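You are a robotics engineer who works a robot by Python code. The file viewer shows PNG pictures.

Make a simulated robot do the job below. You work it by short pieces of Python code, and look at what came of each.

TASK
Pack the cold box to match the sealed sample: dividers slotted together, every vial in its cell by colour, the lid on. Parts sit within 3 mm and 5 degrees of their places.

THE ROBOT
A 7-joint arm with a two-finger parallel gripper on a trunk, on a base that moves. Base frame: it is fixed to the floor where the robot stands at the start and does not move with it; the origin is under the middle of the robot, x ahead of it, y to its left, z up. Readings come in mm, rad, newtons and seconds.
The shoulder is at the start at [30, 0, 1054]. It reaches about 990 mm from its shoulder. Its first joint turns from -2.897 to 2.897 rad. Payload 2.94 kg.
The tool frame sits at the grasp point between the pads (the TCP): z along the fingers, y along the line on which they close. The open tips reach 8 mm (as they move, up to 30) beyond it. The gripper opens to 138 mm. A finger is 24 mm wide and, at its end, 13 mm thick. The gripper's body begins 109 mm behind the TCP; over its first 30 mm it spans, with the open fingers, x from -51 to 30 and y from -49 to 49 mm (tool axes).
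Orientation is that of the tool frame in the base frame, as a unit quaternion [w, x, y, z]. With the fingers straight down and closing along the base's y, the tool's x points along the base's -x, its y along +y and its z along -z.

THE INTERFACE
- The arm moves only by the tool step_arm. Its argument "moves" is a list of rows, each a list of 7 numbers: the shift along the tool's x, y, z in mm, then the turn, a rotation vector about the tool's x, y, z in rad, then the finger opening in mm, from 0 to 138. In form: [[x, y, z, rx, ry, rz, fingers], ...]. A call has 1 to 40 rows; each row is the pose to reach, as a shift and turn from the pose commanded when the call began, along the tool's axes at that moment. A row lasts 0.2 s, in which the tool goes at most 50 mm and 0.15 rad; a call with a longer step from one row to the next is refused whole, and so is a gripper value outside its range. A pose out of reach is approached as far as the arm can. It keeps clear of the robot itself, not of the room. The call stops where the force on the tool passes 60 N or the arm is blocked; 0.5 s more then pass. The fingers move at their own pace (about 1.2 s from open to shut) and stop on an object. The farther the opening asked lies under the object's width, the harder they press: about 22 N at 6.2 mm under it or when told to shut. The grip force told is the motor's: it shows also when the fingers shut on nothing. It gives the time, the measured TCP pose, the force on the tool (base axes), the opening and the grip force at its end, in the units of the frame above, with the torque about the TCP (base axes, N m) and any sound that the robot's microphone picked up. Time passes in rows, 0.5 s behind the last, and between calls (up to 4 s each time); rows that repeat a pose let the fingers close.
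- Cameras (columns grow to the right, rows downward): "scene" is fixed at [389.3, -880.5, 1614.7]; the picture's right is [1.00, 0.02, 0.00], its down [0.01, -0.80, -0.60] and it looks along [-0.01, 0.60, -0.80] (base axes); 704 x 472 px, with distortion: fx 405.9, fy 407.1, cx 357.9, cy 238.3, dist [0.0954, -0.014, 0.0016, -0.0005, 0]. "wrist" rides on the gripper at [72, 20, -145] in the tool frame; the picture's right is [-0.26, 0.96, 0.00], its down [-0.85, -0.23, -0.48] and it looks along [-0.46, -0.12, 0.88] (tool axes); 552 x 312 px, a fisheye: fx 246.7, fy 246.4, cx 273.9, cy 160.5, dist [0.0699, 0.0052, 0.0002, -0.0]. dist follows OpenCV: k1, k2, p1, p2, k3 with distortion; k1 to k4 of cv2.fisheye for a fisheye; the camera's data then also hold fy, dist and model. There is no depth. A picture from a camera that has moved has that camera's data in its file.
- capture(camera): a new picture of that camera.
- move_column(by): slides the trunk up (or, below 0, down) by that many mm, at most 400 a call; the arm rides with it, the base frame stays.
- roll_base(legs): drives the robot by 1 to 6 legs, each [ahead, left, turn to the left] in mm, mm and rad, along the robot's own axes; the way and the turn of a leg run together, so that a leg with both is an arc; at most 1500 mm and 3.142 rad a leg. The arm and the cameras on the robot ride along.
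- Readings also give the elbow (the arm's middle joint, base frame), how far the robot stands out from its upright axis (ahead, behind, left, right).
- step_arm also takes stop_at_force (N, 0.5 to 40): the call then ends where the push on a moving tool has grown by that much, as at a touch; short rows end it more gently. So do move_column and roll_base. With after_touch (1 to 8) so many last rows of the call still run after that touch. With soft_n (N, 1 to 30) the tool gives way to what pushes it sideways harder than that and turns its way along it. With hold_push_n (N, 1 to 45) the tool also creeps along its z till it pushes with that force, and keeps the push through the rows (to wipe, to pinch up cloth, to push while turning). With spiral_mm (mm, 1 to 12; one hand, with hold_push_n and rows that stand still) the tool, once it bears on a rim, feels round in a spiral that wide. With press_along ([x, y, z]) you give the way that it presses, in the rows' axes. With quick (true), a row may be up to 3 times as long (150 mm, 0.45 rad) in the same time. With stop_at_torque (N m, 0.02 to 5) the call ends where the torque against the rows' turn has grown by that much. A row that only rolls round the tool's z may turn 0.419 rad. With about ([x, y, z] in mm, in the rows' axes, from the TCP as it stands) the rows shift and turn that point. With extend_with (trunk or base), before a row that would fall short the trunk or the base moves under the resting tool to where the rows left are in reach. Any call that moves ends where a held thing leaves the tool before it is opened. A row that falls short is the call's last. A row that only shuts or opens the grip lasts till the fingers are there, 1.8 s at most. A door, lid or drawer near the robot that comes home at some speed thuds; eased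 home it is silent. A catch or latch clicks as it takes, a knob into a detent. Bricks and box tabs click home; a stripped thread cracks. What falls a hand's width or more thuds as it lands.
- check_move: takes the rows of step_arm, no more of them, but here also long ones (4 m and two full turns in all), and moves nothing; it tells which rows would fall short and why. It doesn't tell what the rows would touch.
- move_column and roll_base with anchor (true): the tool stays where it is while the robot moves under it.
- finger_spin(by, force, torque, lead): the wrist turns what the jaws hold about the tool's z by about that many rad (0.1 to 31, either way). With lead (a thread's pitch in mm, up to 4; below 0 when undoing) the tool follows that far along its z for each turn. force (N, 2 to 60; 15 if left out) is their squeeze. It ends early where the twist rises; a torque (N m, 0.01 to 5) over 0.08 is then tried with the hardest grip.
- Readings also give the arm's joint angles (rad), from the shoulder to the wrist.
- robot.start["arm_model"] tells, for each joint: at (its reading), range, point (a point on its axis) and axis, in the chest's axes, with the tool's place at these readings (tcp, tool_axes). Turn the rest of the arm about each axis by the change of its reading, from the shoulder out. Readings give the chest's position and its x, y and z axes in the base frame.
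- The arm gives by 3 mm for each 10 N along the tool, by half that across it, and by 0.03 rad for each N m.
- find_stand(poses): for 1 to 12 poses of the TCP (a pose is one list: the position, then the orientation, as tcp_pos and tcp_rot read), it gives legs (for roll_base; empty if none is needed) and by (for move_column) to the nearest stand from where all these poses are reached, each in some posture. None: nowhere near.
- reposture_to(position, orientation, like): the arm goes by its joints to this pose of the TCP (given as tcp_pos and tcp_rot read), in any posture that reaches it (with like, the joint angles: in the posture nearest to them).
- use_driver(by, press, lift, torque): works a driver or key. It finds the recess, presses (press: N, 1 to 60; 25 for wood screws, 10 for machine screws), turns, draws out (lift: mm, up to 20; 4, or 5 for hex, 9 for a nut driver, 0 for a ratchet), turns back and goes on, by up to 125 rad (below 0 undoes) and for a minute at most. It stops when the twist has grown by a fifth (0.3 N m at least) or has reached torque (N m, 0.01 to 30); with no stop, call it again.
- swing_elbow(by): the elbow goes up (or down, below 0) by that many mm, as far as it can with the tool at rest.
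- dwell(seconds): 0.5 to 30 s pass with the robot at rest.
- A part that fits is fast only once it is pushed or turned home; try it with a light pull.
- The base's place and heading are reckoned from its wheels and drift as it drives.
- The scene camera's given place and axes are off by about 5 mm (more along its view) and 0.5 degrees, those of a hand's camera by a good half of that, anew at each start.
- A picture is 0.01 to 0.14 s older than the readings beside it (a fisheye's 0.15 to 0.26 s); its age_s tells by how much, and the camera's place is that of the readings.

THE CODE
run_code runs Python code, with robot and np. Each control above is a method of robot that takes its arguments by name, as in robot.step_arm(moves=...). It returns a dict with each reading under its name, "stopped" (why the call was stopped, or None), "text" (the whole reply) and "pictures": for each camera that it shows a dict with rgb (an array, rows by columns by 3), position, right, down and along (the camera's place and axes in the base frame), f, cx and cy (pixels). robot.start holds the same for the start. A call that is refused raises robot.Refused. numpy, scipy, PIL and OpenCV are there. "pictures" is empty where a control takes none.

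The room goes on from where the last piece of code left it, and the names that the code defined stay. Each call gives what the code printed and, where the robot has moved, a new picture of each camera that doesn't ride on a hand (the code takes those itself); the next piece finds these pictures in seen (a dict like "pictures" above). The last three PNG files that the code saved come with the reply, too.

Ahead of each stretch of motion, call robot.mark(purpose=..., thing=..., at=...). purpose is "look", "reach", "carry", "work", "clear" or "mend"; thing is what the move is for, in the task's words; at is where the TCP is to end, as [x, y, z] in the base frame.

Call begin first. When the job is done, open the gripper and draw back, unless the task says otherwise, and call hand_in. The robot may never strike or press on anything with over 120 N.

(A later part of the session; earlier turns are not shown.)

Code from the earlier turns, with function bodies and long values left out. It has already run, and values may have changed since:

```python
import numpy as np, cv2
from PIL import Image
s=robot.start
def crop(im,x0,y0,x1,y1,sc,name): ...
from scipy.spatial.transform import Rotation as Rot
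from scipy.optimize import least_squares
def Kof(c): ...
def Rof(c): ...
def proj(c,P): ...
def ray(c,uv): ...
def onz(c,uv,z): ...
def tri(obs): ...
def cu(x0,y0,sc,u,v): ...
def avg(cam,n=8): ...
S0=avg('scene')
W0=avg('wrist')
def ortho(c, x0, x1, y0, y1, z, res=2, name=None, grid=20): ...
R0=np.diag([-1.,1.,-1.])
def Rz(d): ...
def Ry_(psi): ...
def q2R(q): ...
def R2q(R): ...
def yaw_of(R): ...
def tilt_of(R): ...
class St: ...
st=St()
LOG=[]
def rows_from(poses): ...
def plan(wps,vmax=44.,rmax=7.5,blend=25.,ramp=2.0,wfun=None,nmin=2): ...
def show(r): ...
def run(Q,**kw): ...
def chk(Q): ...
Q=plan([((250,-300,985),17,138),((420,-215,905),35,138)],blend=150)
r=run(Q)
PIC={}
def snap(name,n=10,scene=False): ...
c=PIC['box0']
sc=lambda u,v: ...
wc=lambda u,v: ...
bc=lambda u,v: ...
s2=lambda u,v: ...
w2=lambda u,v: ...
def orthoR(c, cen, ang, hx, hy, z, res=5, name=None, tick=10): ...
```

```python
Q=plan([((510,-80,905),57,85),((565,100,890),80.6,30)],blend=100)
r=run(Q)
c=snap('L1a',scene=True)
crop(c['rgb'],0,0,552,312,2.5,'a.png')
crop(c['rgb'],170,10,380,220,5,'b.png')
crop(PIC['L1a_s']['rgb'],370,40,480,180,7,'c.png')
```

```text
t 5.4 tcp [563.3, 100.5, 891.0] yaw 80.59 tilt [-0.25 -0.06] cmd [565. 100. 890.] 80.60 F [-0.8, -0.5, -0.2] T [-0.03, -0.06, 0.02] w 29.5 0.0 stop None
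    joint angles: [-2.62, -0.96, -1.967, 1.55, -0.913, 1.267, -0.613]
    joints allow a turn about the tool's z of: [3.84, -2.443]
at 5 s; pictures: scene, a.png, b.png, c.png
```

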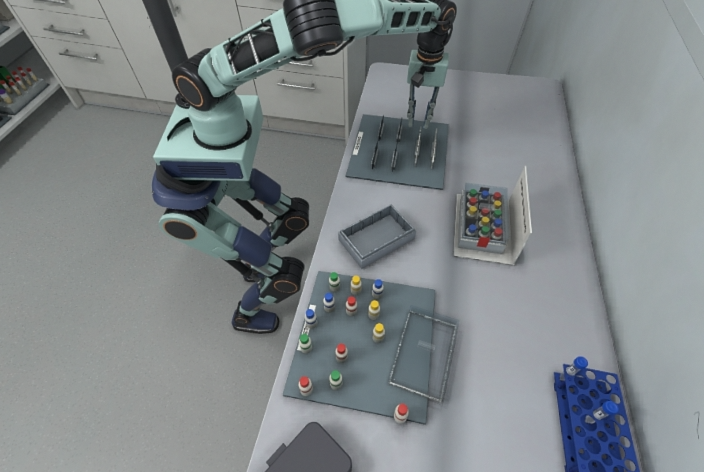

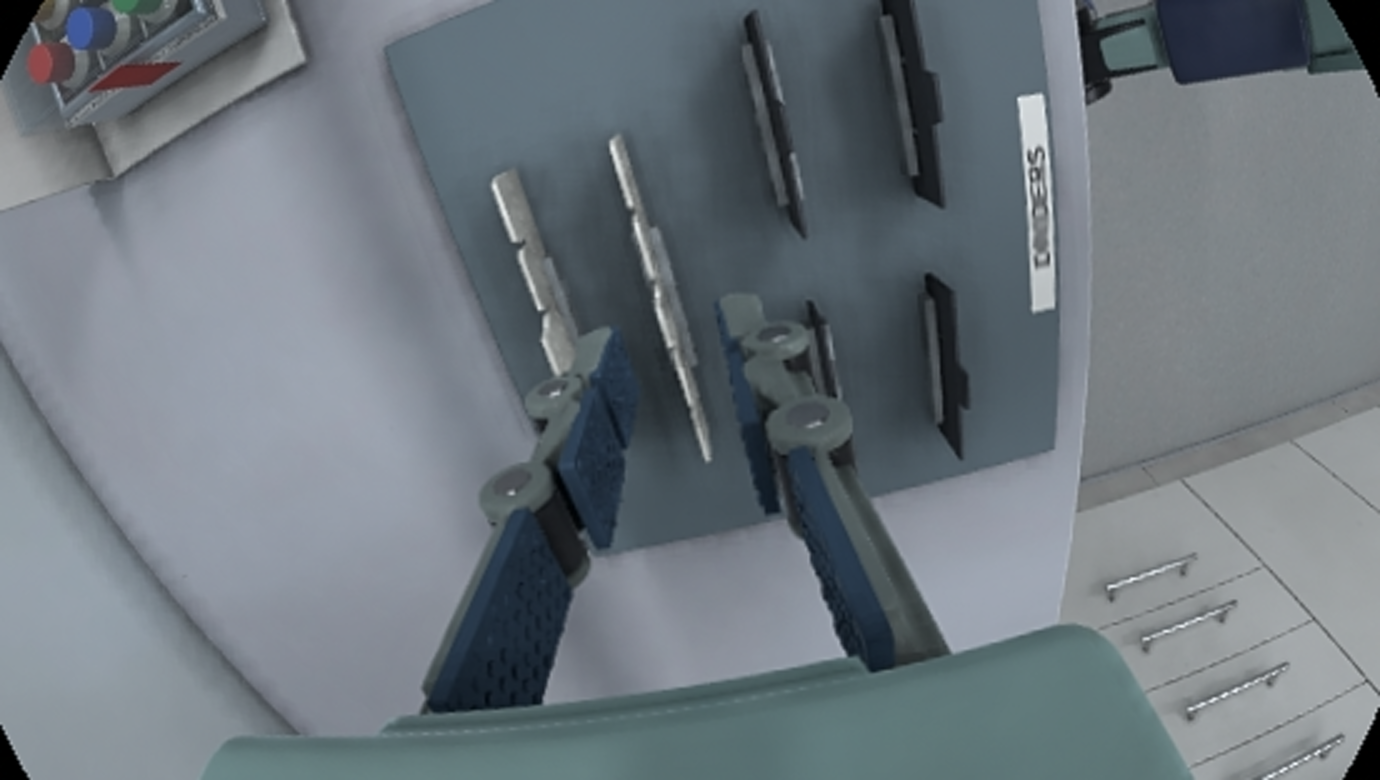

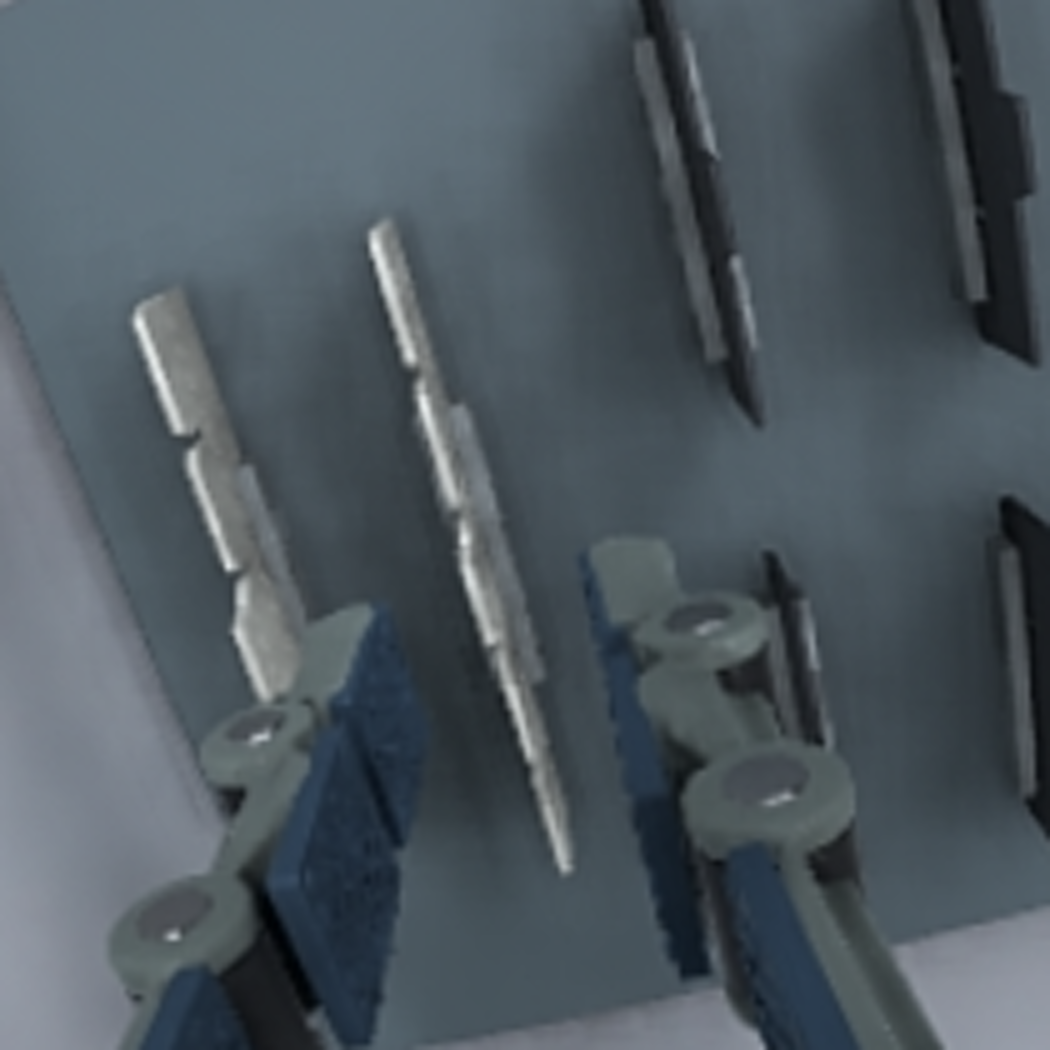

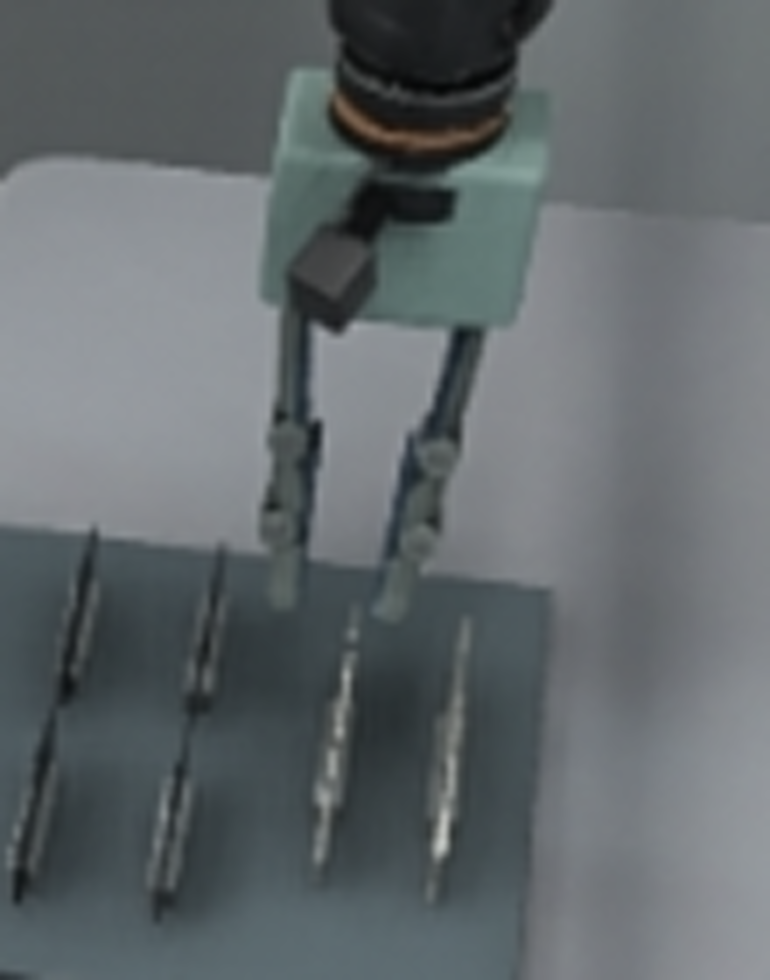

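```python
def zoom(c,x0,y0,x1,y1,sc,name=None,gain=None,pts=None,lines=None):
    im=c['rgb'][y0:y1,x0:x1].astype(np.float32)
    if gain: im=np.clip(255*(im/255)**gain,0,255)
    o=np.clip(cv2.resize(im,None,fx=sc,fy=sc,interpolation=cv2.INTER_CUBIC),0,255).astype(np.uint8)
    f=lambda p:(int(round(((p[0]-x0+.5)*sc-.5)*16)),int(round(((p[1]-y0+.5)*sc-.5)*16)))
    for x in range((x0//10+1)*10,x1,10):
        u=int((x-x0+.5)*sc);cv2.line(o,(u,0),(u,8),(255,255,0),1);cv2.putText(o,str(x),(u-12,20),0,.35,(255,255,0),1)
    for y in range((y0//10+1)*10,y1,10):
        v=int((y-y0+.5)*sc);cv2.line(o,(0,v),(8,v),(255,255,0),1);cv2.putText(o,str(y),(10,v+4),0,.35,(255,255,0),1)
    if pts is not None:
        for p in pts: cv2.circle(o,f(p),40,(255,0,0),1,cv2.LINE_AA,4)
    if lines is not None:
        for L in lines:
            for a,b in zip(L[:-1],L[1:]): cv2.line(o,f(a),f(b),(255,0,0),1,cv2.LINE_AA,4)
    if name: Image.fromarray(o).save(name)
    return o
zoom(PIC['box0'],85,150,205,270,8,'a.png',.7)
zoom(PIC['box0'],360,95,480,215,8,'b.png',.7)
zoom(PIC['L1a'],185,105,345,230,8,'c.png',.7);
```

```text
at 5 s; pictures: a.png, b.png, c.png
```

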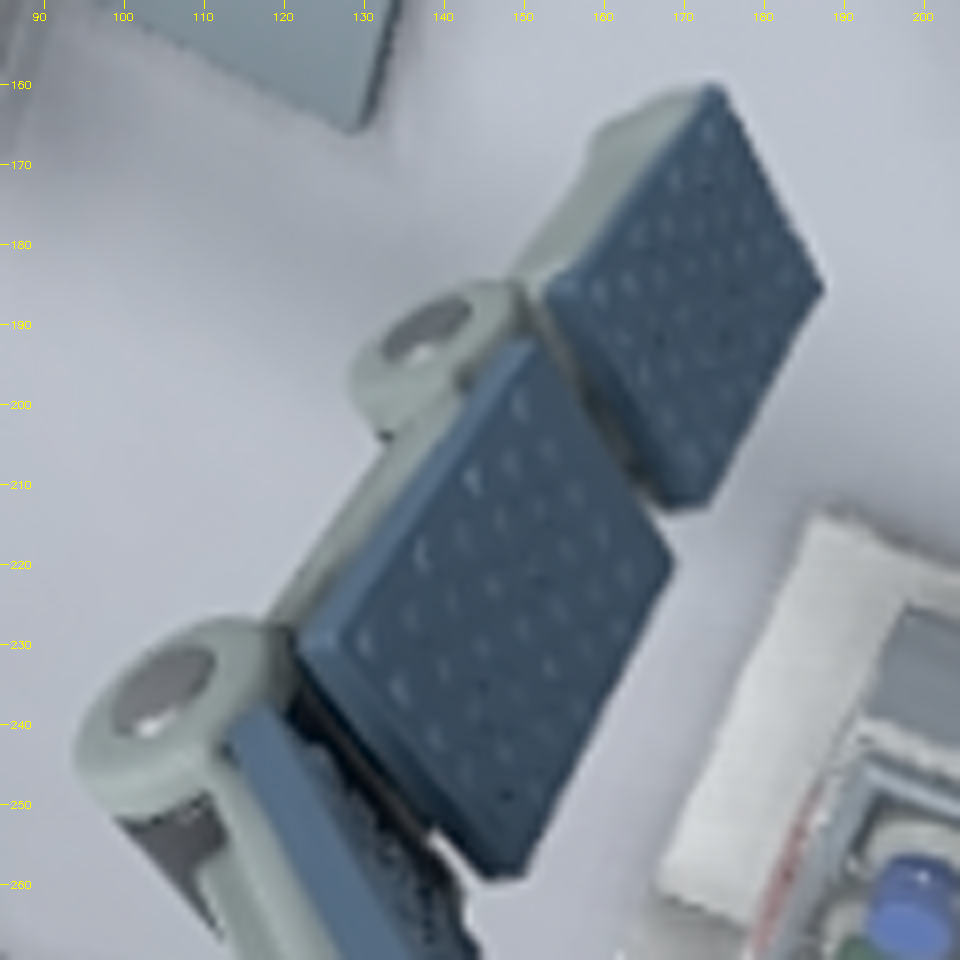

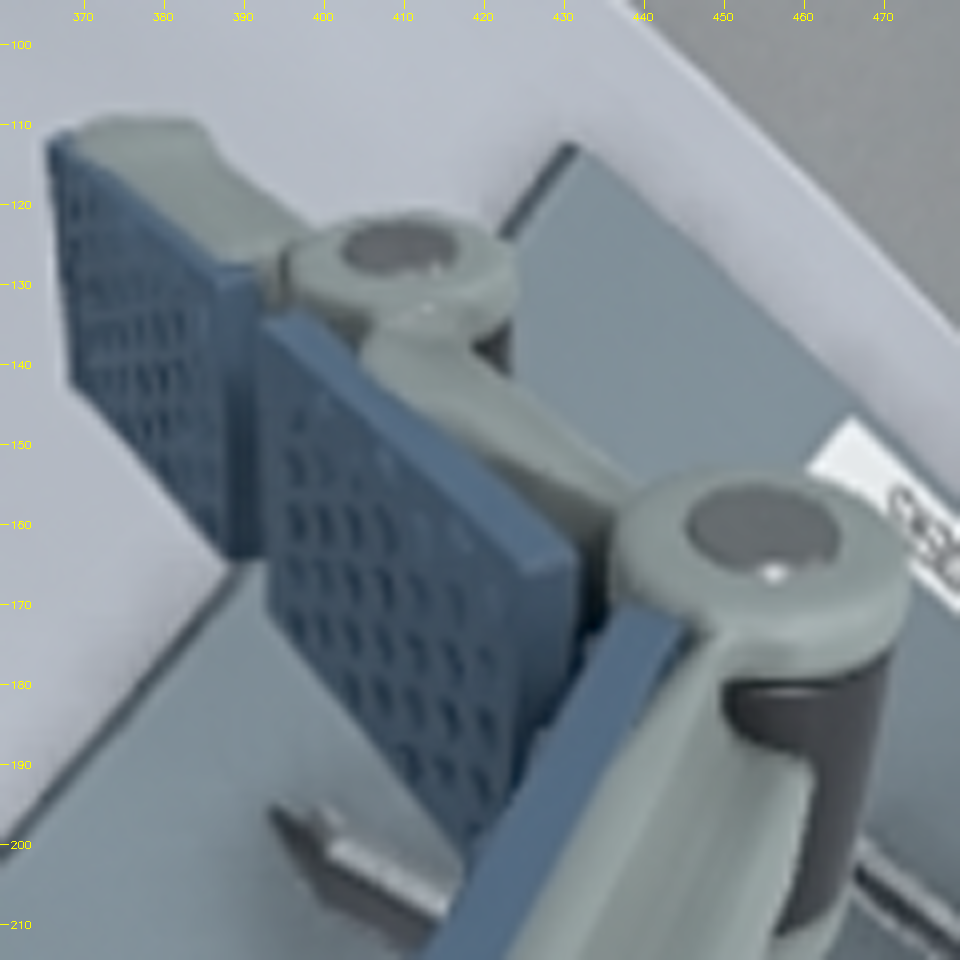

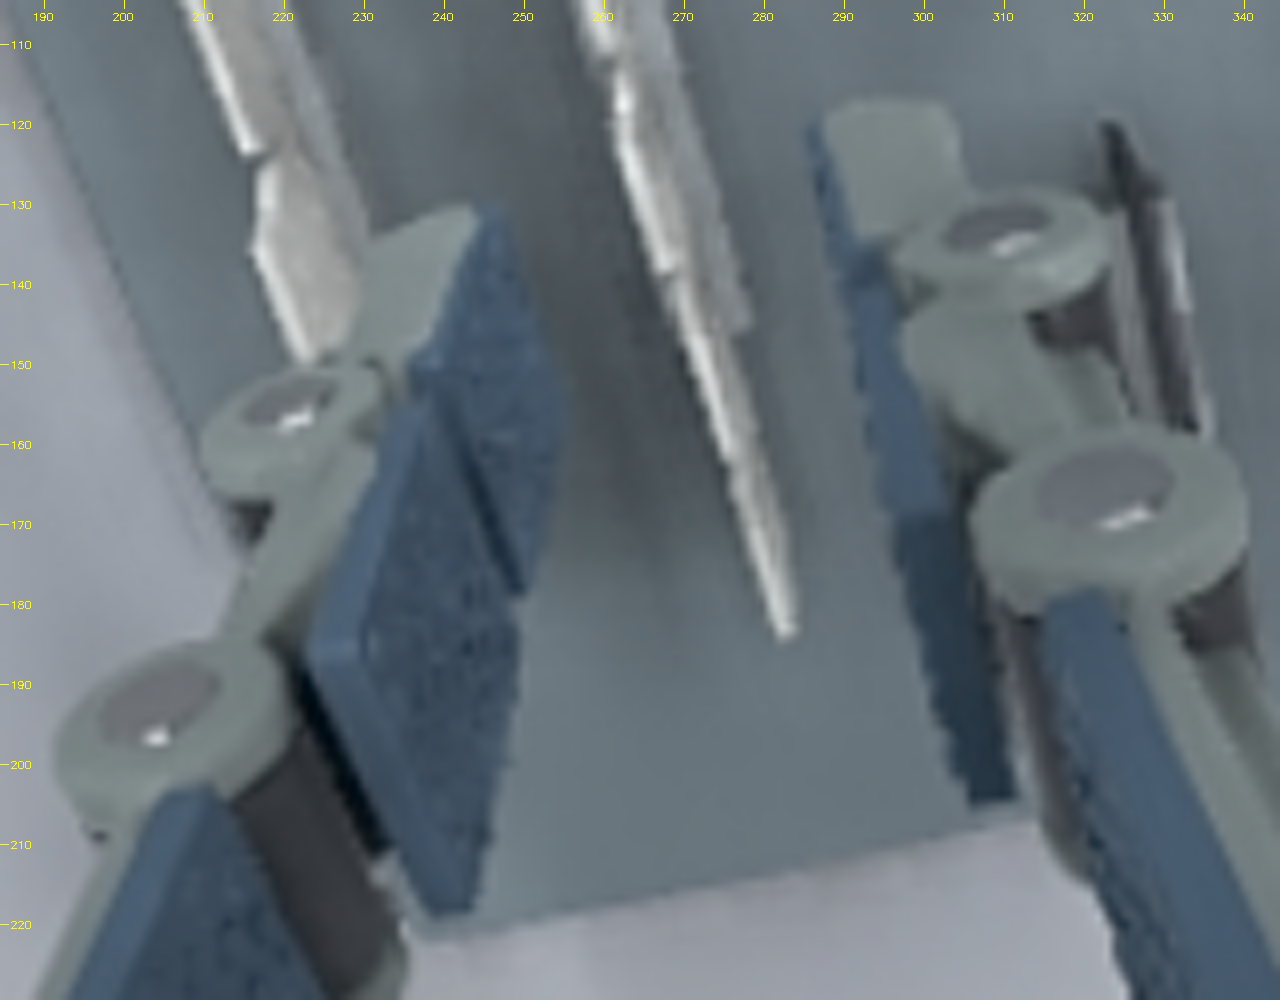

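```python
def tiles(items,name,h=9,sc=14,ncol=5,gain=None):
    T=[]
    for c,uv,lab in items:
        x0=int(round(uv[0]))-h;y0=int(round(uv[1]))-h
        pad=cv2.copyMakeBorder(c['rgb'],40,40,40,40,cv2.BORDER_REPLICATE)
        im=pad[y0+40:y0+40+2*h+1,x0+40:x0+40+2*h+1].astype(np.float32)
        lo,hi=im.min(),im.max(); im=(im-lo)/(hi-lo+1e-6)*235+10
        o=np.clip(cv2.resize(im,None,fx=sc,fy=sc,interpolation=cv2.INTER_CUBIC),0,255).astype(np.uint8)
        p=(int(round(((uv[0]-x0+.5)*sc-.5)*16)),int(round(((uv[1]-y0+.5)*sc-.5)*16)))
        cv2.circle(o,p,40,(255,0,0),1,cv2.LINE_AA,4)
        cv2.putText(o,lab,(3,14),0,.45,(255,255,0),1)
        cv2.rectangle(o,(0,0),(o.shape[1]-1,o.shape[0]-1),(0,0,0),1)
        T.append(o)
    while len(T)%ncol: T.append(np.zeros_like(T[0]))
    Image.fromarray(np.vstack([np.hstack(T[i:i+ncol]) for i in range(0,len(T),ncol)])).save(name)
PIC['S0']=S0;PIC['W0']=W0
sb=lambda u,v:cu(270,255,5,u,v); sa=lambda u,v:cu(330,100,5,u,v); w3=lambda u,v:cu(380,140,6,u,v)
OBS={
 'dm_far_l':{'S0':sc(183,92),'W0':w3(822,133),'box0':wc(1280,481),'L1a':wc(1055,449)},
 'dm_far_r':{'S0':sc(1040,191),'W0':w3(630,582),'L1a':wc(598,556)},
 'dm_near_r':{'S0':sc(980,838),'box0':wc(799,619),'L1a':wc(385,48)},
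 'dm_near_l':{'S0':sc(8,708),'box0':wc(1081,284)},
 'vm_far_l':{'S0':sb(243,82),'W0':w2(722,185)},
 'vm_far_r':{'S0':sb(825,175),'W0':w2(744,585),'box0':wc(323,416)},
 'bx1':{'S0':s2(362,690),'box0':bc(10,289),'W0':w2(815,405)},
 'bx2':{'S0':s2(122,395),'box0':bc(456,141),'W0':w2(975,275)},
 'bx3':{'S0':s2(672,108),'box0':bc(627,813),'W0':w2(1170,430)},
 'bx4':{'S0':s2(922,370),'box0':bc(253,896),'W0':w2(1025,530)},
 'lab1':{'S0':sc(141,264),'L1a':wc(1056,309),'box0':wc(1228,452)},
 'lab2':{'S0':sc(185,269),'L1a':wc(1032,312)},
 'card':{'S0':cu(440,160,9,152,307),'L1a':wc(306,62),'box0':wc(750,647)},
}
items=[(PIC[v],uv,k+' '+v) for k,o in OBS.items() for v,uv in o.items()]
tiles(items[:20],'a.png');tiles(items[20:],'b.png')
```

```text
at 5 s; pictures: a.png, b.png
```

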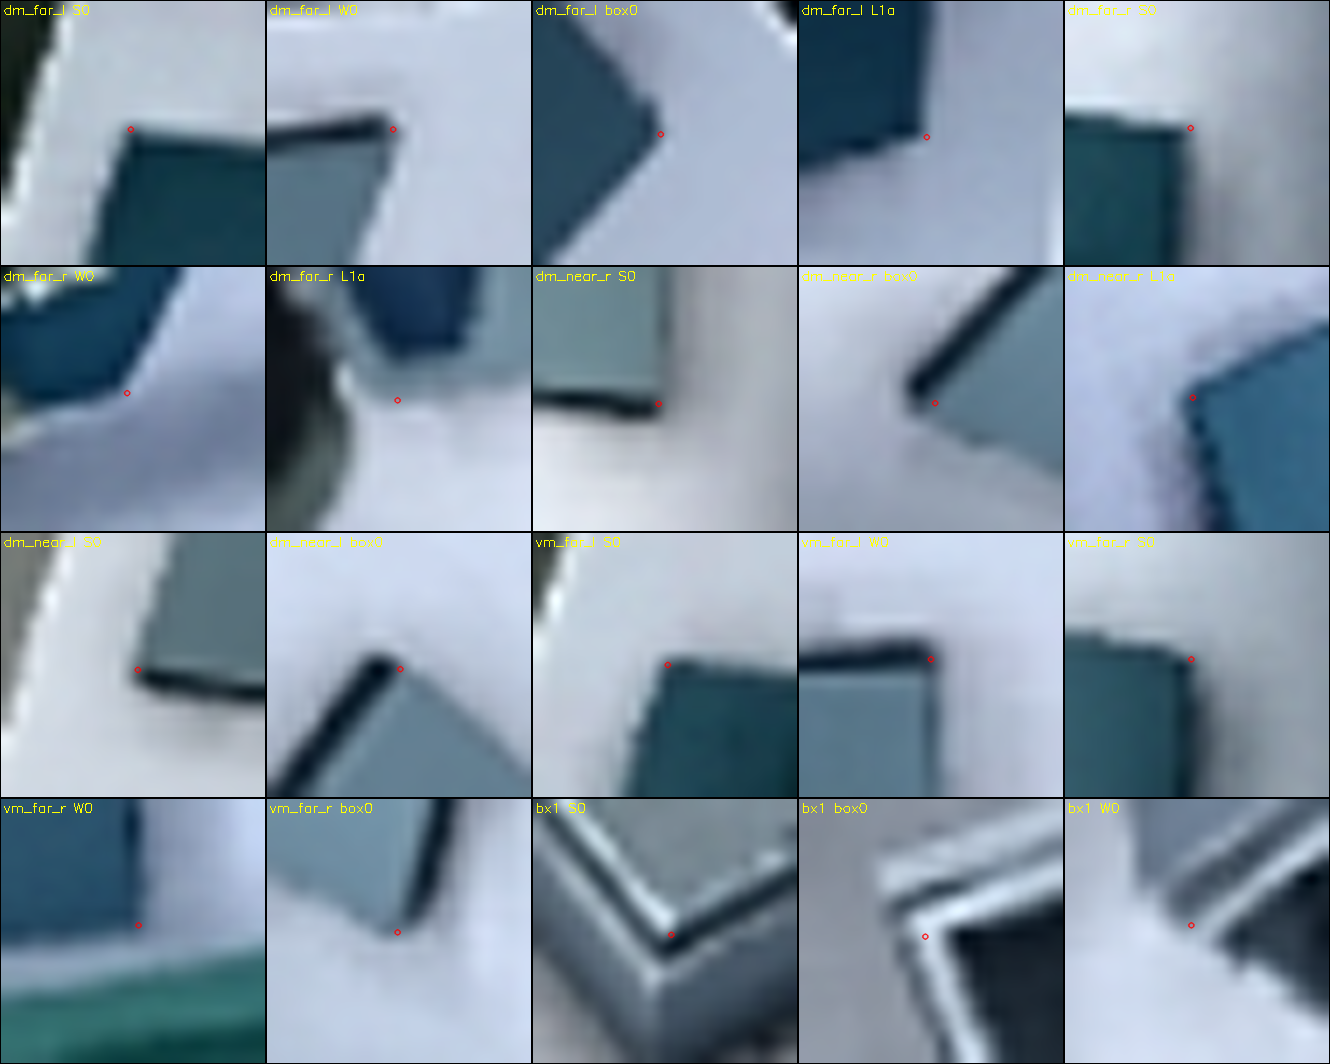

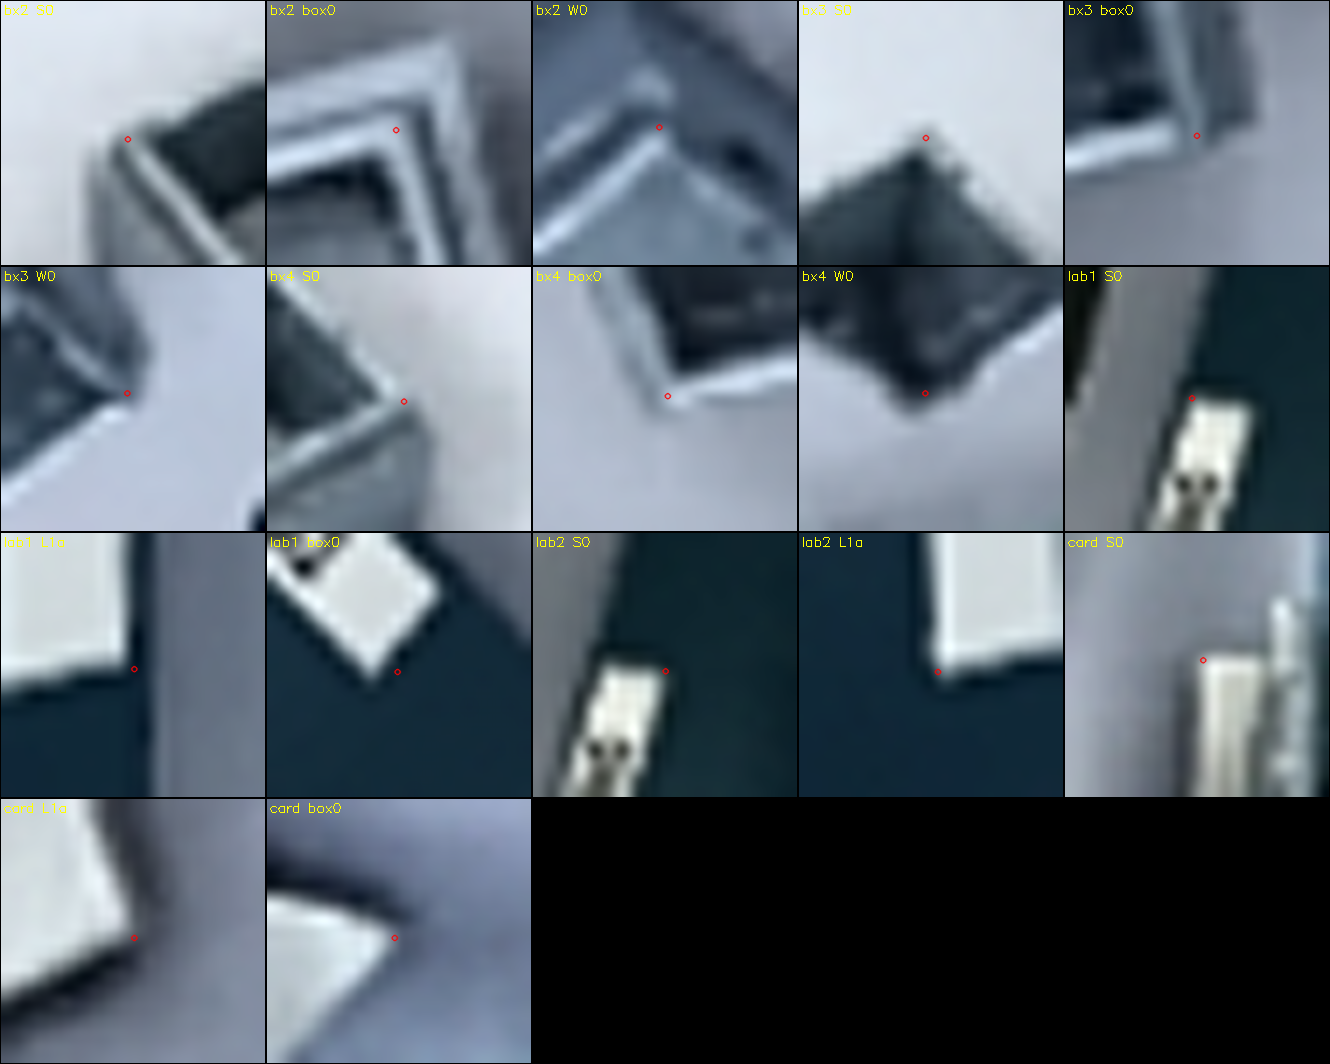

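```python
corr={'dm_far_l':{'S0':(-2,3),'W0':(5,2),'box0':(3,0),'L1a':(-4,-3)},'dm_far_r':{'S0':(-3,3),'W0':(0,-2)},'dm_near_r':{'S0':(3,-3),'box0':(-10,6),'L1a':(0,-5)},
'dm_near_l':{'S0':(-2,-3),'box0':(0,-3)},'vm_far_l':{'S0':(-2,-4),'W0':(5,7)},'vm_far_r':{'S0':(0,-7),'W0':(4,7),'box0':(2,6)},
'bx1':{'S0':(-2,-8),'box0':(-6,-16),'W0':(5,8)},'bx2':{'S0':(-2,0),'W0':(0,10)},'bx3':{'S0':(-3,-3),'box0':(-7,-4),'W0':(0,2)},'bx4':{'S0':(-8,-2),'box0':(3,1),'W0':(-12,24)},
'lab1':{'S0':(0,2),'L1a':(-7,-4),'box0':(46,-79)},'lab2':{'L1a':(0,8)},'card':{'L1a':(2,-2),'box0':(8,-2)}}
OBS['lab2']['box0']=OBS['lab1']['box0']+np.array([-25,11])/14
del OBS['dm_far_r']['L1a']
for k,o in corr.items():
    for v,d in o.items(): OBS[k][v]=OBS[k][v]+np.array(d)/14
from scipy import ndimage as ndi
def chroma(im,col):
    f=im.astype(np.float32);R,G,B=f[...,0],f[...,1],f[...,2];m=(R+G+B)/3+25
    return {'r':(R-np.maximum(G,B))/m,'g':(G-(R+B)/2-np.abs(R-B)*.2)/m,'b':(B-(R+G)/2)/m,'y':(np.minimum(R,G)-B)/m}[col]
def capcen(c,uv,col,h=14):
    x0=max(int(uv[0])-h,0);y0=max(int(uv[1])-h,0)
    im=cv2.resize(c['rgb'][y0:y0+2*h+1,x0:x0+2*h+1],None,fx=4,fy=4,interpolation=cv2.INTER_CUBIC)
    q=chroma(im,col);u=int((uv[0]-x0+.5)*4);v=int((uv[1]-y0+.5)*4)
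    m=q>.55*np.median(q[v-6:v+7,u-6:u+7]); m=ndi.binary_opening(m,iterations=3)
    L,_=ndi.label(m);mm=L==L[v,u];cy,cx=ndi.center_of_mass(mm)
    return np.array([x0+(cx+.5)/4-.5,y0+(cy+.5)/4-.5]),mm.sum()/16
VS={'g1':(320,106),'y1':(431,122),'b1':(542,143),'b2':(294,209),'r1':(408,228),'y2':(523,248),'b3':(199,291),'y3':(546,362),'g2':(172,415),'r2':(356,466),'g3':(326,600),'r3':(171,631),'r4':(664,769)}
VW={'g1':(645,353),'b1':(663,510),'b2':(520,362),'b3':(401,315),'y3':(451,547),'y2':(549,520),'g2':(275,327),'r2':(304,453),'g3':(197,457),'r3':(116,371),'r4':(210,622)}
VB={'r1':(196,49),'y1':(293,93),'b1':(261,206),'y2':(171,160),'y3':(91,158)}
for k in VS:
    o={'S0':capcen(S0,sb(*VS[k]),k[0],8)}
    if k in VW:o['W0']=capcen(W0,w2(*VW[k]),k[0],8)
    if k in VB:o['box0']=capcen(PIC['box0'],wc(*VB[k]),k[0],14)
    print(k,{a:round(b[1]) for a,b in o.items()},end='; ')
    OBS['v_'+k]={a:b[0] for a,b in o.items()}
# nominal mount
Tp=np.array([72.,20.,-145.])
Rc_t=Rof(W0)@R0   # rows: cam axes in tool frame (approx)
al=np.array([-0.46,-0.12,0.88]);print('\n',Rc_t)
fa=lambda u,v:cu(85,150,8,u,v);fb=lambda u,v:cu(360,95,8,u,v);fc=lambda u,v:cu(185,105,8,u,v)
FING={'tipF138':(fa(719,86),fb(46,141)),'tipB138':(fa(825,288),fb(71,385)),'dB138':(fa(708,508),fb(229,561)),'mB138':(fa(676,565),fb(268,608)),
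'p1_138':(fa(427,330),fb(400,249)),'p2_138':(fa(164,692),fb(762,529)),
'tipF30':(fc(496,211),fc(806,124)),'mU30':(fc(472,912),fc(970,805)),'p1_30':(fc(289,399),fc(997,225)),'p2_30':(fc(159,696),fc(1104,488))}
print(Rof(PIC['box0'])@PIC['box0']['R']);print(Rof(PIC['L1a'])@PIC['L1a']['R'])
for n in ('box0','L1a'): print(PIC[n]['R'].T@(PIC[n]['position']-PIC[n]['tcp']))
print(R0.T@(W0['position']-s['tcp_pos']))
```

```text
g1 {'S0': 47, 'W0': 62}; y1 {'S0': 51, 'box0': 294}; b1 {'S0': 51, 'W0': 49, 'box0': 251}; b2 {'S0': 56, 'W0': 60}; r1 {'S0': 54, 'box0': 250}; y2 {'S0': 60, 'W0': 44, 'box0': 283}; b3 {'S0': 52, 'W0': 66}; y3 {'S0': 63, 'W0': 42, 'box0': 198}; g2 {'S0': 61, 'W0': 56}; r2 {'S0': 61, 'W0': 44}; g3 {'S0': 72, 'W0': 42}; r3 {'S0': 70, 'W0': 45}; r4 {'S0': 78, 'W0': 27}; 
 [[-0.26  0.96  0.  ]
 [-0.85 -0.23 -0.48]
 [-0.46 -0.13  0.88]]
[[-0.26  0.96 -0.  ]
 [-0.85 -0.23 -0.48]
 [-0.46 -0.12  0.88]]
[[-0.26  0.97 -0.  ]
 [-0.85 -0.23 -0.48]
 [-0.46 -0.12  0.88]]
[  72.23   20.76 -144.1 ]
[  71.29   18.83 -145.  ]
[  73.    19.7 -145.1]
at 5 s; pictures: none, as the robot has not moved
```

```python
al=np.array([-0.4604,-0.1256,0.8788]);al/=np.linalg.norm(al);rt=np.array([al[1],-al[0],0.]);rt/=np.linalg.norm(rt);dn=np.cross(al,rt)
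RCT=np.array([rt,dn,al]);print(RCT)
TP=np.array([72.2,19.7,-145.])
def tool_of(c):
    R=Rof(c).T@RCT
    return np.array(c['position'])-R@TP,R
for n in ('W0','box0','L1a'):
    p,R=tool_of(PIC[n]);print(n,p,yaw_of(R),tilt_of(R),PIC[n].get('tcp'),PIC[n].get('cmd'))
HE=np.zeros(6);SE=np.zeros(6)
def setcam(c,pos,Rc):
    d=dict(c);d['position']=pos;d['right'],d['down'],d['along']=Rc;return d
def wcam(c,he=None,d=None,p=None,R=None):
    he=HE if he is None else he
    if p is None: p,R=tool_of(c)
    if d is not None: p=p+d[:3];R=Rot.from_rotvec(np.radians(d[3:])).as_matrix()@R
    Rct=RCT@Rot.from_rotvec(np.radians(he[3:])).as_matrix().T
    o=setcam(c,p+R@(TP+he[:3]),Rct@R.T);o['tp']=p;o['tR']=R;return o
def tcam(c,he=None): return wcam(c,he,p=np.zeros(3),R=np.eye(3))
def scam(c,se=None):
    se=SE if se is None else se
    return setcam(c,S0['position']+se[:3],Rof(S0)@Rot.from_rotvec(np.radians(se[3:])).as_matrix().T)
def bundle(OBS,FING,verbose=True,sp=.5,sr=.08):
    views=sorted({v for o in OBS.values() for v in o if PIC[v]['model']=='fisheye'})
    keys=list(OBS);fk=list(FING)
    P0=[tri([(PIC[v],uv) for v,uv in OBS[k].items()])[0] for k in keys]
    tc=tcam(W0,np.zeros(6));F0=[]
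    for k in fk:
        d=ray(tc,FING[k][0])[0];t=(12*(1 if k[:4] in('tipF',) or k[0]=='p' else -1)-TP[0])/d[0];P=TP+d*t;F0.append([P[0],-P[1],P[2]])
    x0=np.r_[np.zeros(12),np.zeros(6*len(views)),np.ravel(P0),np.ravel(F0)]
    def un(x):
        a=12+6*len(views);b=a+3*len(keys)
        return x[:6],x[6:12],x[12:a].reshape(-1,6),x[a:b].reshape(-1,3),x[b:].reshape(-1,3)
    def res(x,info=None):
        he,se,dv,P,F=un(x);r=[he[:3]/2.,he[3:]/.3,se[:3]/6,se[3:]/.5,(dv[:,:3]/sp).ravel(),(dv[:,3:]/sr).ravel()]
        cams={v:wcam(PIC[v],he,dv[i]) for i,v in enumerate(views)};cams['S0']=scam(S0,se)
        for k,p in zip(keys,P):
            for v,uv in OBS[k].items():
                e=proj(cams[v],p)[0]-uv;r.append(e/.4)
                if info is not None and np.linalg.norm(e)>.7: info.append((k,v,e))
        tc=tcam(W0,he)
        for k,f in zip(fk,F):
            e=(proj(tc,[[f[0],-f[1],f[2]],f])-np.array(FING[k])).ravel();r.append(e/.4)
            if info is not None and np.linalg.norm(e)>.7: info.append((k,e))
        Fd=dict(zip(fk,F));Pd=dict(zip(keys,P))
        r.append([(Fd['tipF138'][0]+Fd['tipB138'][0])/.3,(Fd['tipF138'][2]-Fd['tipB138'][2])/.3,(Fd['tipF138'][1]-Fd['tipB138'][1])/.3,(Fd['tipF138'][1]-69)/1.,
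                  (Fd['tipF30'][0]-Fd['tipF138'][0])/.3,(Fd['p1_30'][0]-Fd['p1_138'][0])/.3,(Fd['p2_30'][0]-Fd['p2_138'][0])/.3,(Fd['tipF138'][2]-8)/1.5])
        for pre,sg in ((('dm','vm','lab'),.5),(('bx',),.5),(('v_',),1.)):
            z=np.array([Pd[k][2] for k in keys if k.startswith(pre)]);r.append((z-z.mean())/sg)
        return np.concatenate([np.ravel(a) for a in r])
    o=least_squares(res,x0,loss='soft_l1',f_scale=2)
    he,se,dv,P,F=un(o.x);info=[];res(o.x,info)
    sd=np.sqrt(np.diag(np.linalg.inv(o.jac.T@o.jac)))
    if verbose:
        print('HE',he,'+-',sd[:6]);print('SE',se,'+-',sd[6:12])
        for v,d in zip(views,dv):print(v,d)
        for k,p in zip(keys,P):print(k,p,end='; ')
        print()
        for k,p in zip(fk,F):print(k,p,end='; ')
        print('\n',info)
    return he,se,dict(zip(views,dv)),dict(zip(keys,P)),dict(zip(fk,F))
HE,SE,DV,PT,FP=bundle(OBS,FING)
```

```text
[[-0.26  0.96  0.  ]
 [-0.85 -0.23 -0.48]
 [-0.46 -0.13  0.88]]
W0 [  56.5 -324.2 1056.2] 0.03230830620740465 [-0.   -0.02] None None
box0 [ 418.93 -214.72  904.64] 35.0011625606822 [-0.24 -0.15] [ 419.7 -215.6  905.6] (array([ 420., -215.,  905.]), 35.0)
L1a [563.95 101.02 890.81] 80.70930209959022 [-0.34 -0.18] [563.3 100.5 891. ] (array([565., 100., 890.]), 80.6)
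HE [ 0.9   2.65  0.2  -0.15 -0.29 -0.08] +- [0.74 0.44 1.44 0.08 0.1  0.07]
SE [ 2.83 -3.22 -1.98 -0.05 -0.68 -0.21] +- [3.15 1.92 3.4  0.14 0.2  0.1 ]
L1a [-0.03 -0.06 -0.33 -0.01 -0.   -0.06]
W0 [-0.02  0.15  0.07 -0.02  0.01  0.08]
box0 [ 0.04 -0.06  0.28  0.02 -0.02  0.01]
dm_far_l [403.22 294.35 754.77]; dm_far_r [689.47 247.67 754.78]; dm_near_r [638.62 -47.31 754.46]; dm_near_l [352.95  -1.93 754.77]; vm_far_l [ 296.34 -338.36  754.7 ]; vm_far_r [ 581.14 -386.1   754.83]; bx1 [ 405.21 -319.91  791.86]; bx2 [ 349.29 -239.53  791.77]; bx3 [ 480.55 -148.97  792.07]; bx4 [ 536.08 -228.68  792.15]; lab1 [390.52 202.84 754.75]; lab2 [404.77 200.31 755.03]; card [678.47 -65.09 750.68]; v_g1 [ 339.1  -385.55  805.5 ]; v_y1 [ 390.22 -394.12  805.17]; v_b1 [ 441.7  -402.56  805.54]; v_b2 [ 329.82 -439.66  805.68]; v_r1 [ 381.15 -447.7   804.91]; v_y2 [ 431.78 -457.97  806.41]; v_b3 [ 291.41 -480.22  805.46]; v_y3 [ 441.52 -511.09  804.9 ]; v_g2 [ 284.79 -536.98  805.26]; v_r2 [ 362.47 -557.19  805.08]; v_g3 [ 353.37 -611.47  805.22]; v_r3 [ 293.41 -623.79  805.09]; v_r4 [ 481.79 -671.14  805.11]; 
tipF138 [11.61 69.34  7.77]; tipB138 [-11.6   69.27   7.81]; dB138 [-12.27  71.   -23.5 ]; mB138 [-11.55  70.74 -31.48]; p1_138 [ 12.6   83.1  -27.92]; p2_138 [ 12.64  83.93 -68.32]; tipF30 [11.59 15.18 28.69]; mU30 [-11.21  17.39 -43.49]; p1_30 [12.61 28.78 -5.96]; p2_30 [ 12.64  29.73 -46.44]; 
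 [('bx4', 'W0', array([ 0.81, -0.58])), ('p2_30', array([ 0.1 ,  0.54, -0.1 , -0.48]))]
at 5 s; pictures: none, as the robot has not moved
```

```python
def C(n): 
    c=PIC[n]
    return wcam(c,HE,DV.get(n)) if c['model']=='fisheye' else scam(c)
lb=lambda u,v:cu(170,10,5,u,v)
print('L1 near top',tri([(C('S0'),sc(707,578)),(C('box0'),wc(952,577)),(C('L1a'),lb(376,230))]))
print('L2 near top',tri([(C('S0'),sc(878,570)),(C('box0'),wc(906,622)),(C('L1a'),lb(138,312))]))
print('L1 far top',tri([(C('S0'),sc(760,213)),(C('L1a'),lb(566,874))]))
print('S far top',tri([(C('S0'),sc(385,103)),(C('box0'),wc(1227,559)),(C('L1a'),wc(962,459))]))
zoom(PIC['L1a'],185,45,305,195,8,'a.png')
zoom(PIC['L1a'],285,0,405,195,6,'b.png',.6)
zoom(PIC['box0'],350,185,500,275,8,'c.png',.7);
```

```text
L1 near top (array([563.69,  39.83, 764.52]), [1.970218034423755, 3.392222097704101, 1.5810282391459731])
L2 near top (array([613.88,  32.42, 770.12]), [3.293517393437772, 5.948391305483609, 4.251441573637548])
L1 far top (array([587.98, 188.88, 790.02]), [0.05715213845308304, 0.14813213225804092])
S far top (array([469.72, 246.16, 787.13]), [0.07076264100147704, 0.06302815682232023, 0.09635171192865923])
at 5 s; pictures: a.png, b.png, c.png
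```

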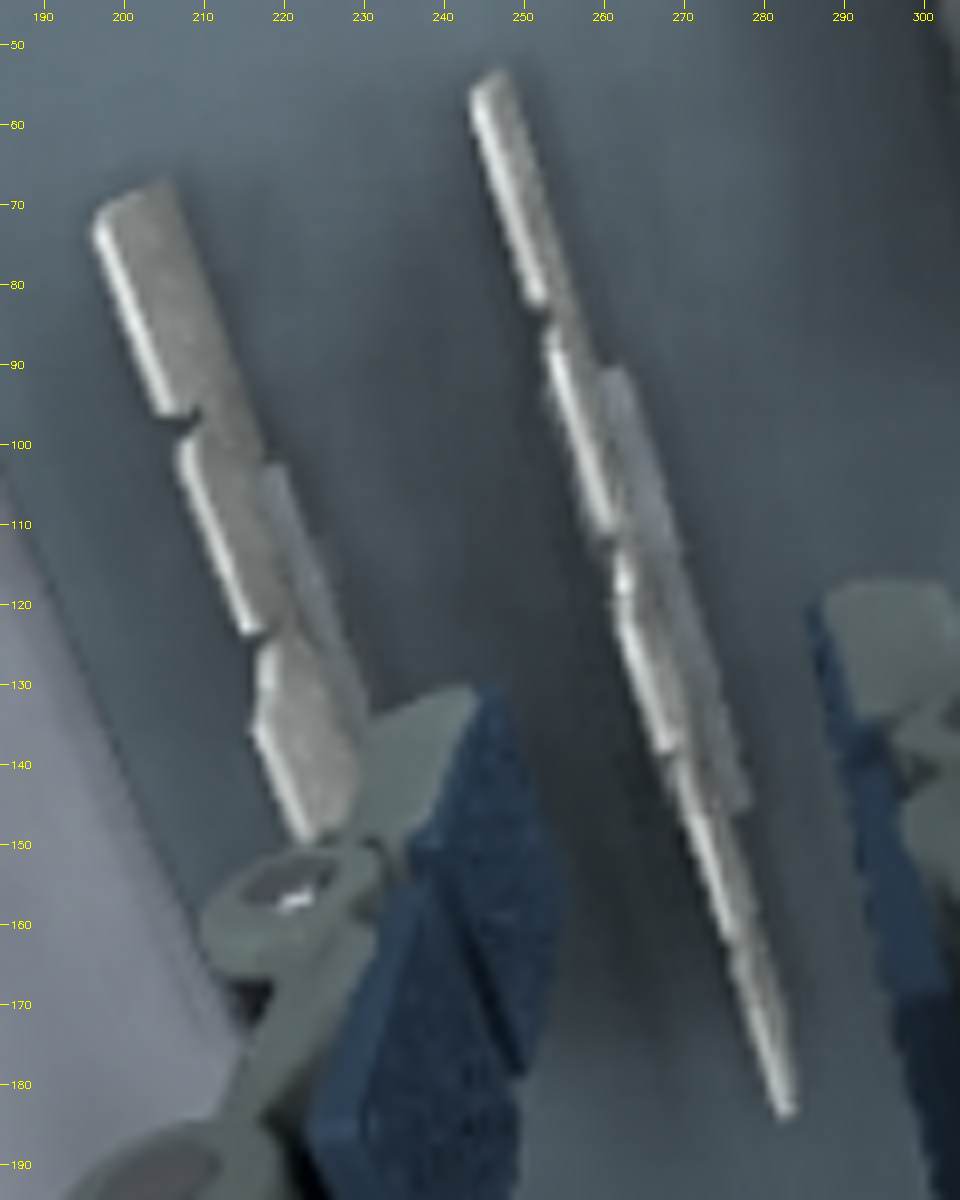

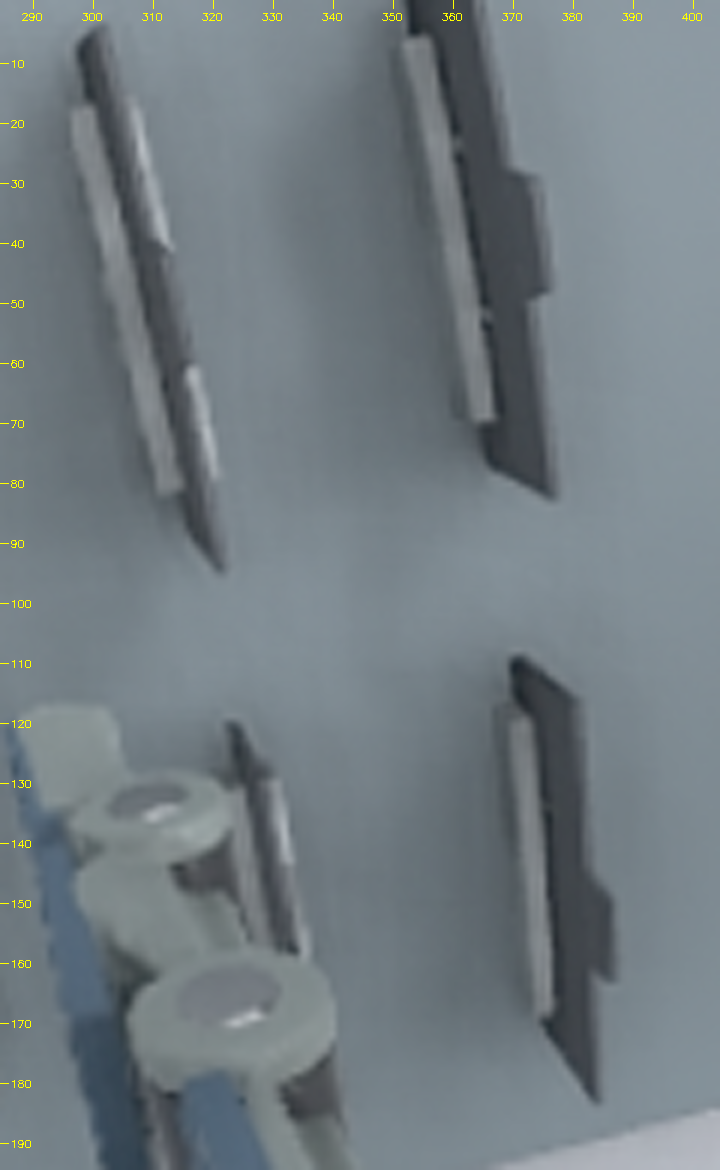

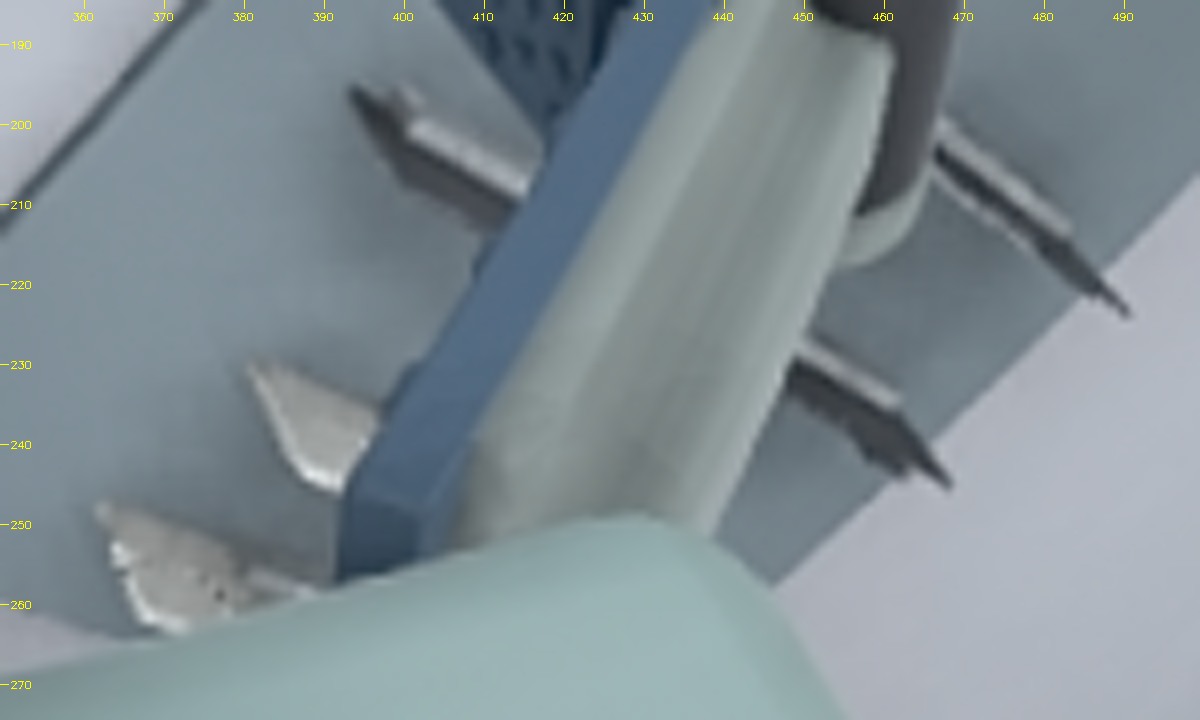

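```python
def vert(c,cen,ang,hx,z0,z1,res=6,gain=None):
    a=np.radians(ang);e1=np.array([np.cos(a),np.sin(a)])
    xs=np.arange(-hx,hx,1/res);zs=np.arange(z1,z0,-1/res);X,Z=np.meshgrid(xs,zs)
    P=np.array(cen[:2])+X.reshape(-1,1)*e1
    uv=proj(c,np.c_[P,Z.ravel()]).astype(np.float32)
    o=cv2.remap(c['rgb'],uv[:,0].reshape(X.shape),uv[:,1].reshape(X.shape),cv2.INTER_CUBIC)
    if gain:o=(255*(o/255.)**gain).astype(np.uint8)
    for x in np.arange(np.ceil(-hx/10)*10,hx,10):
        u=int(round((x+hx)*res));cv2.line(o,(u,0),(u,8),(255,0,0),1);cv2.putText(o,str(int(x)),(u-10,20),0,.35,(255,0,0),1)
    for z in np.arange(np.ceil(z0/10)*10,z1,10):
        v=int(round((z1-z)*res));cv2.line(o,(0,v),(8,v),(255,0,0),1);cv2.putText(o,str(int(z)),(10,v+4),0,.35,(255,0,0),1)
    return o
def save(l,name,ax=0): Image.fromarray(np.concatenate(l,ax)).save(name)
cL=C('L1a');za=lambda u,v:cu(185,45,8,u,v);zb=lambda u,v:cu(285,0,6,u,v);zc=lambda u,v:cu(350,185,8,u,v)
print('L1 near',tri([(C('S0'),sc(712,520)),(C('box0'),zc(305,478)),(cL,za(477,92))]),tri([(C('box0'),zc(305,478)),(cL,za(477,92))]))
print('L2 near',tri([(C('box0'),zc(143,620)),(cL,za(98,220))]))
print('L1 near bottom',tri([(C('box0'),zc(248,365)),(cL,za(503,68))]),'L2',tri([(C('box0'),zc(96,505)),(cL,za(168,178))]))
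for z in (787,788.5):
    P=onz(cL,[za(477,92),za(787,1138),za(98,220),za(250,628),zb(578,700),zb(599,1103),zb(557,498),zb(505,160),zb(224,573)],z);print(P)
a=np.radians(80.6);e1=np.array([np.cos(a),np.sin(a)])
L1=onz(cL,[za(477,92),za(787,1138)],787.5)[:,:2].mean(0);print(L1)
S1=onz(cL,[zb(578,700),zb(599,1103)],787.5)[:,:2].mean(0);print(S1)
S2=onz(cL,[zb(557,498)],787.5)[0,:2]-45*e1
L2=onz(cL,[za(98,220)],787.5)[0,:2]+75*e1
save([vert(cL,S1,80.6,90,745,810,gain=.6),vert(cL,S2,80.6,90,745,810,gain=.6),vert(cL,L2,80.6,90,745,810)],'a.png')
save([vert(C('W0'),S1,80.6,90,745,810,gain=.6),vert(C('W0'),L1,80.6,90,745,810),vert(C('W0'),L2,80.6,90,745,810)],'b.png')
orthoR(cL,L1,80.6,100,60,787.5,6,'c.png');
```

```text
L1 near (array([561.92,  38.84, 793.87]), [0.540997182549745, 0.9496685806723847, 0.3967013996003927]) (array([562.6 ,  38.85, 791.74]), [0.018613590752202657, 0.03201202485787722])
L2 near (array([612.68,  31.16, 790.08]), [0.21540180778340837, 0.37368261739743003])
L1 near bottom (array([562.59,  38.13, 757.98]), [0.1697108656008614, 0.2731430383482174]) L2 (array([612.52,  30.14, 755.98]), [0.5579258482913165, 0.9084171959631266])
[[563.2   38.98 787.  ]
 [590.13 194.16 787.  ]
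 [613.38  31.34 787.  ]
 [622.73  88.21 787.  ]
 [454.18 155.14 787.  ]
 [469.7  246.43 787.  ]
 [447.93 117.14 787.  ]
 [438.86  59.25 787.  ]
 [508.23 107.19 787.  ]]
[[563.    38.94 788.5 ]
 [589.77 193.18 788.5 ]
 [612.88  31.35 788.5 ]
 [622.18  87.88 788.5 ]
 [454.64 154.41 788.5 ]
 [470.07 245.14 788.5 ]
 [448.43 116.63 788.5 ]
 [439.42  59.09 788.5 ]
 [508.37 106.75 788.5 ]]
[576.57 116.4 ]
[462.08 200.45]
at 5 s; pictures: a.png, b.png, c.png
```

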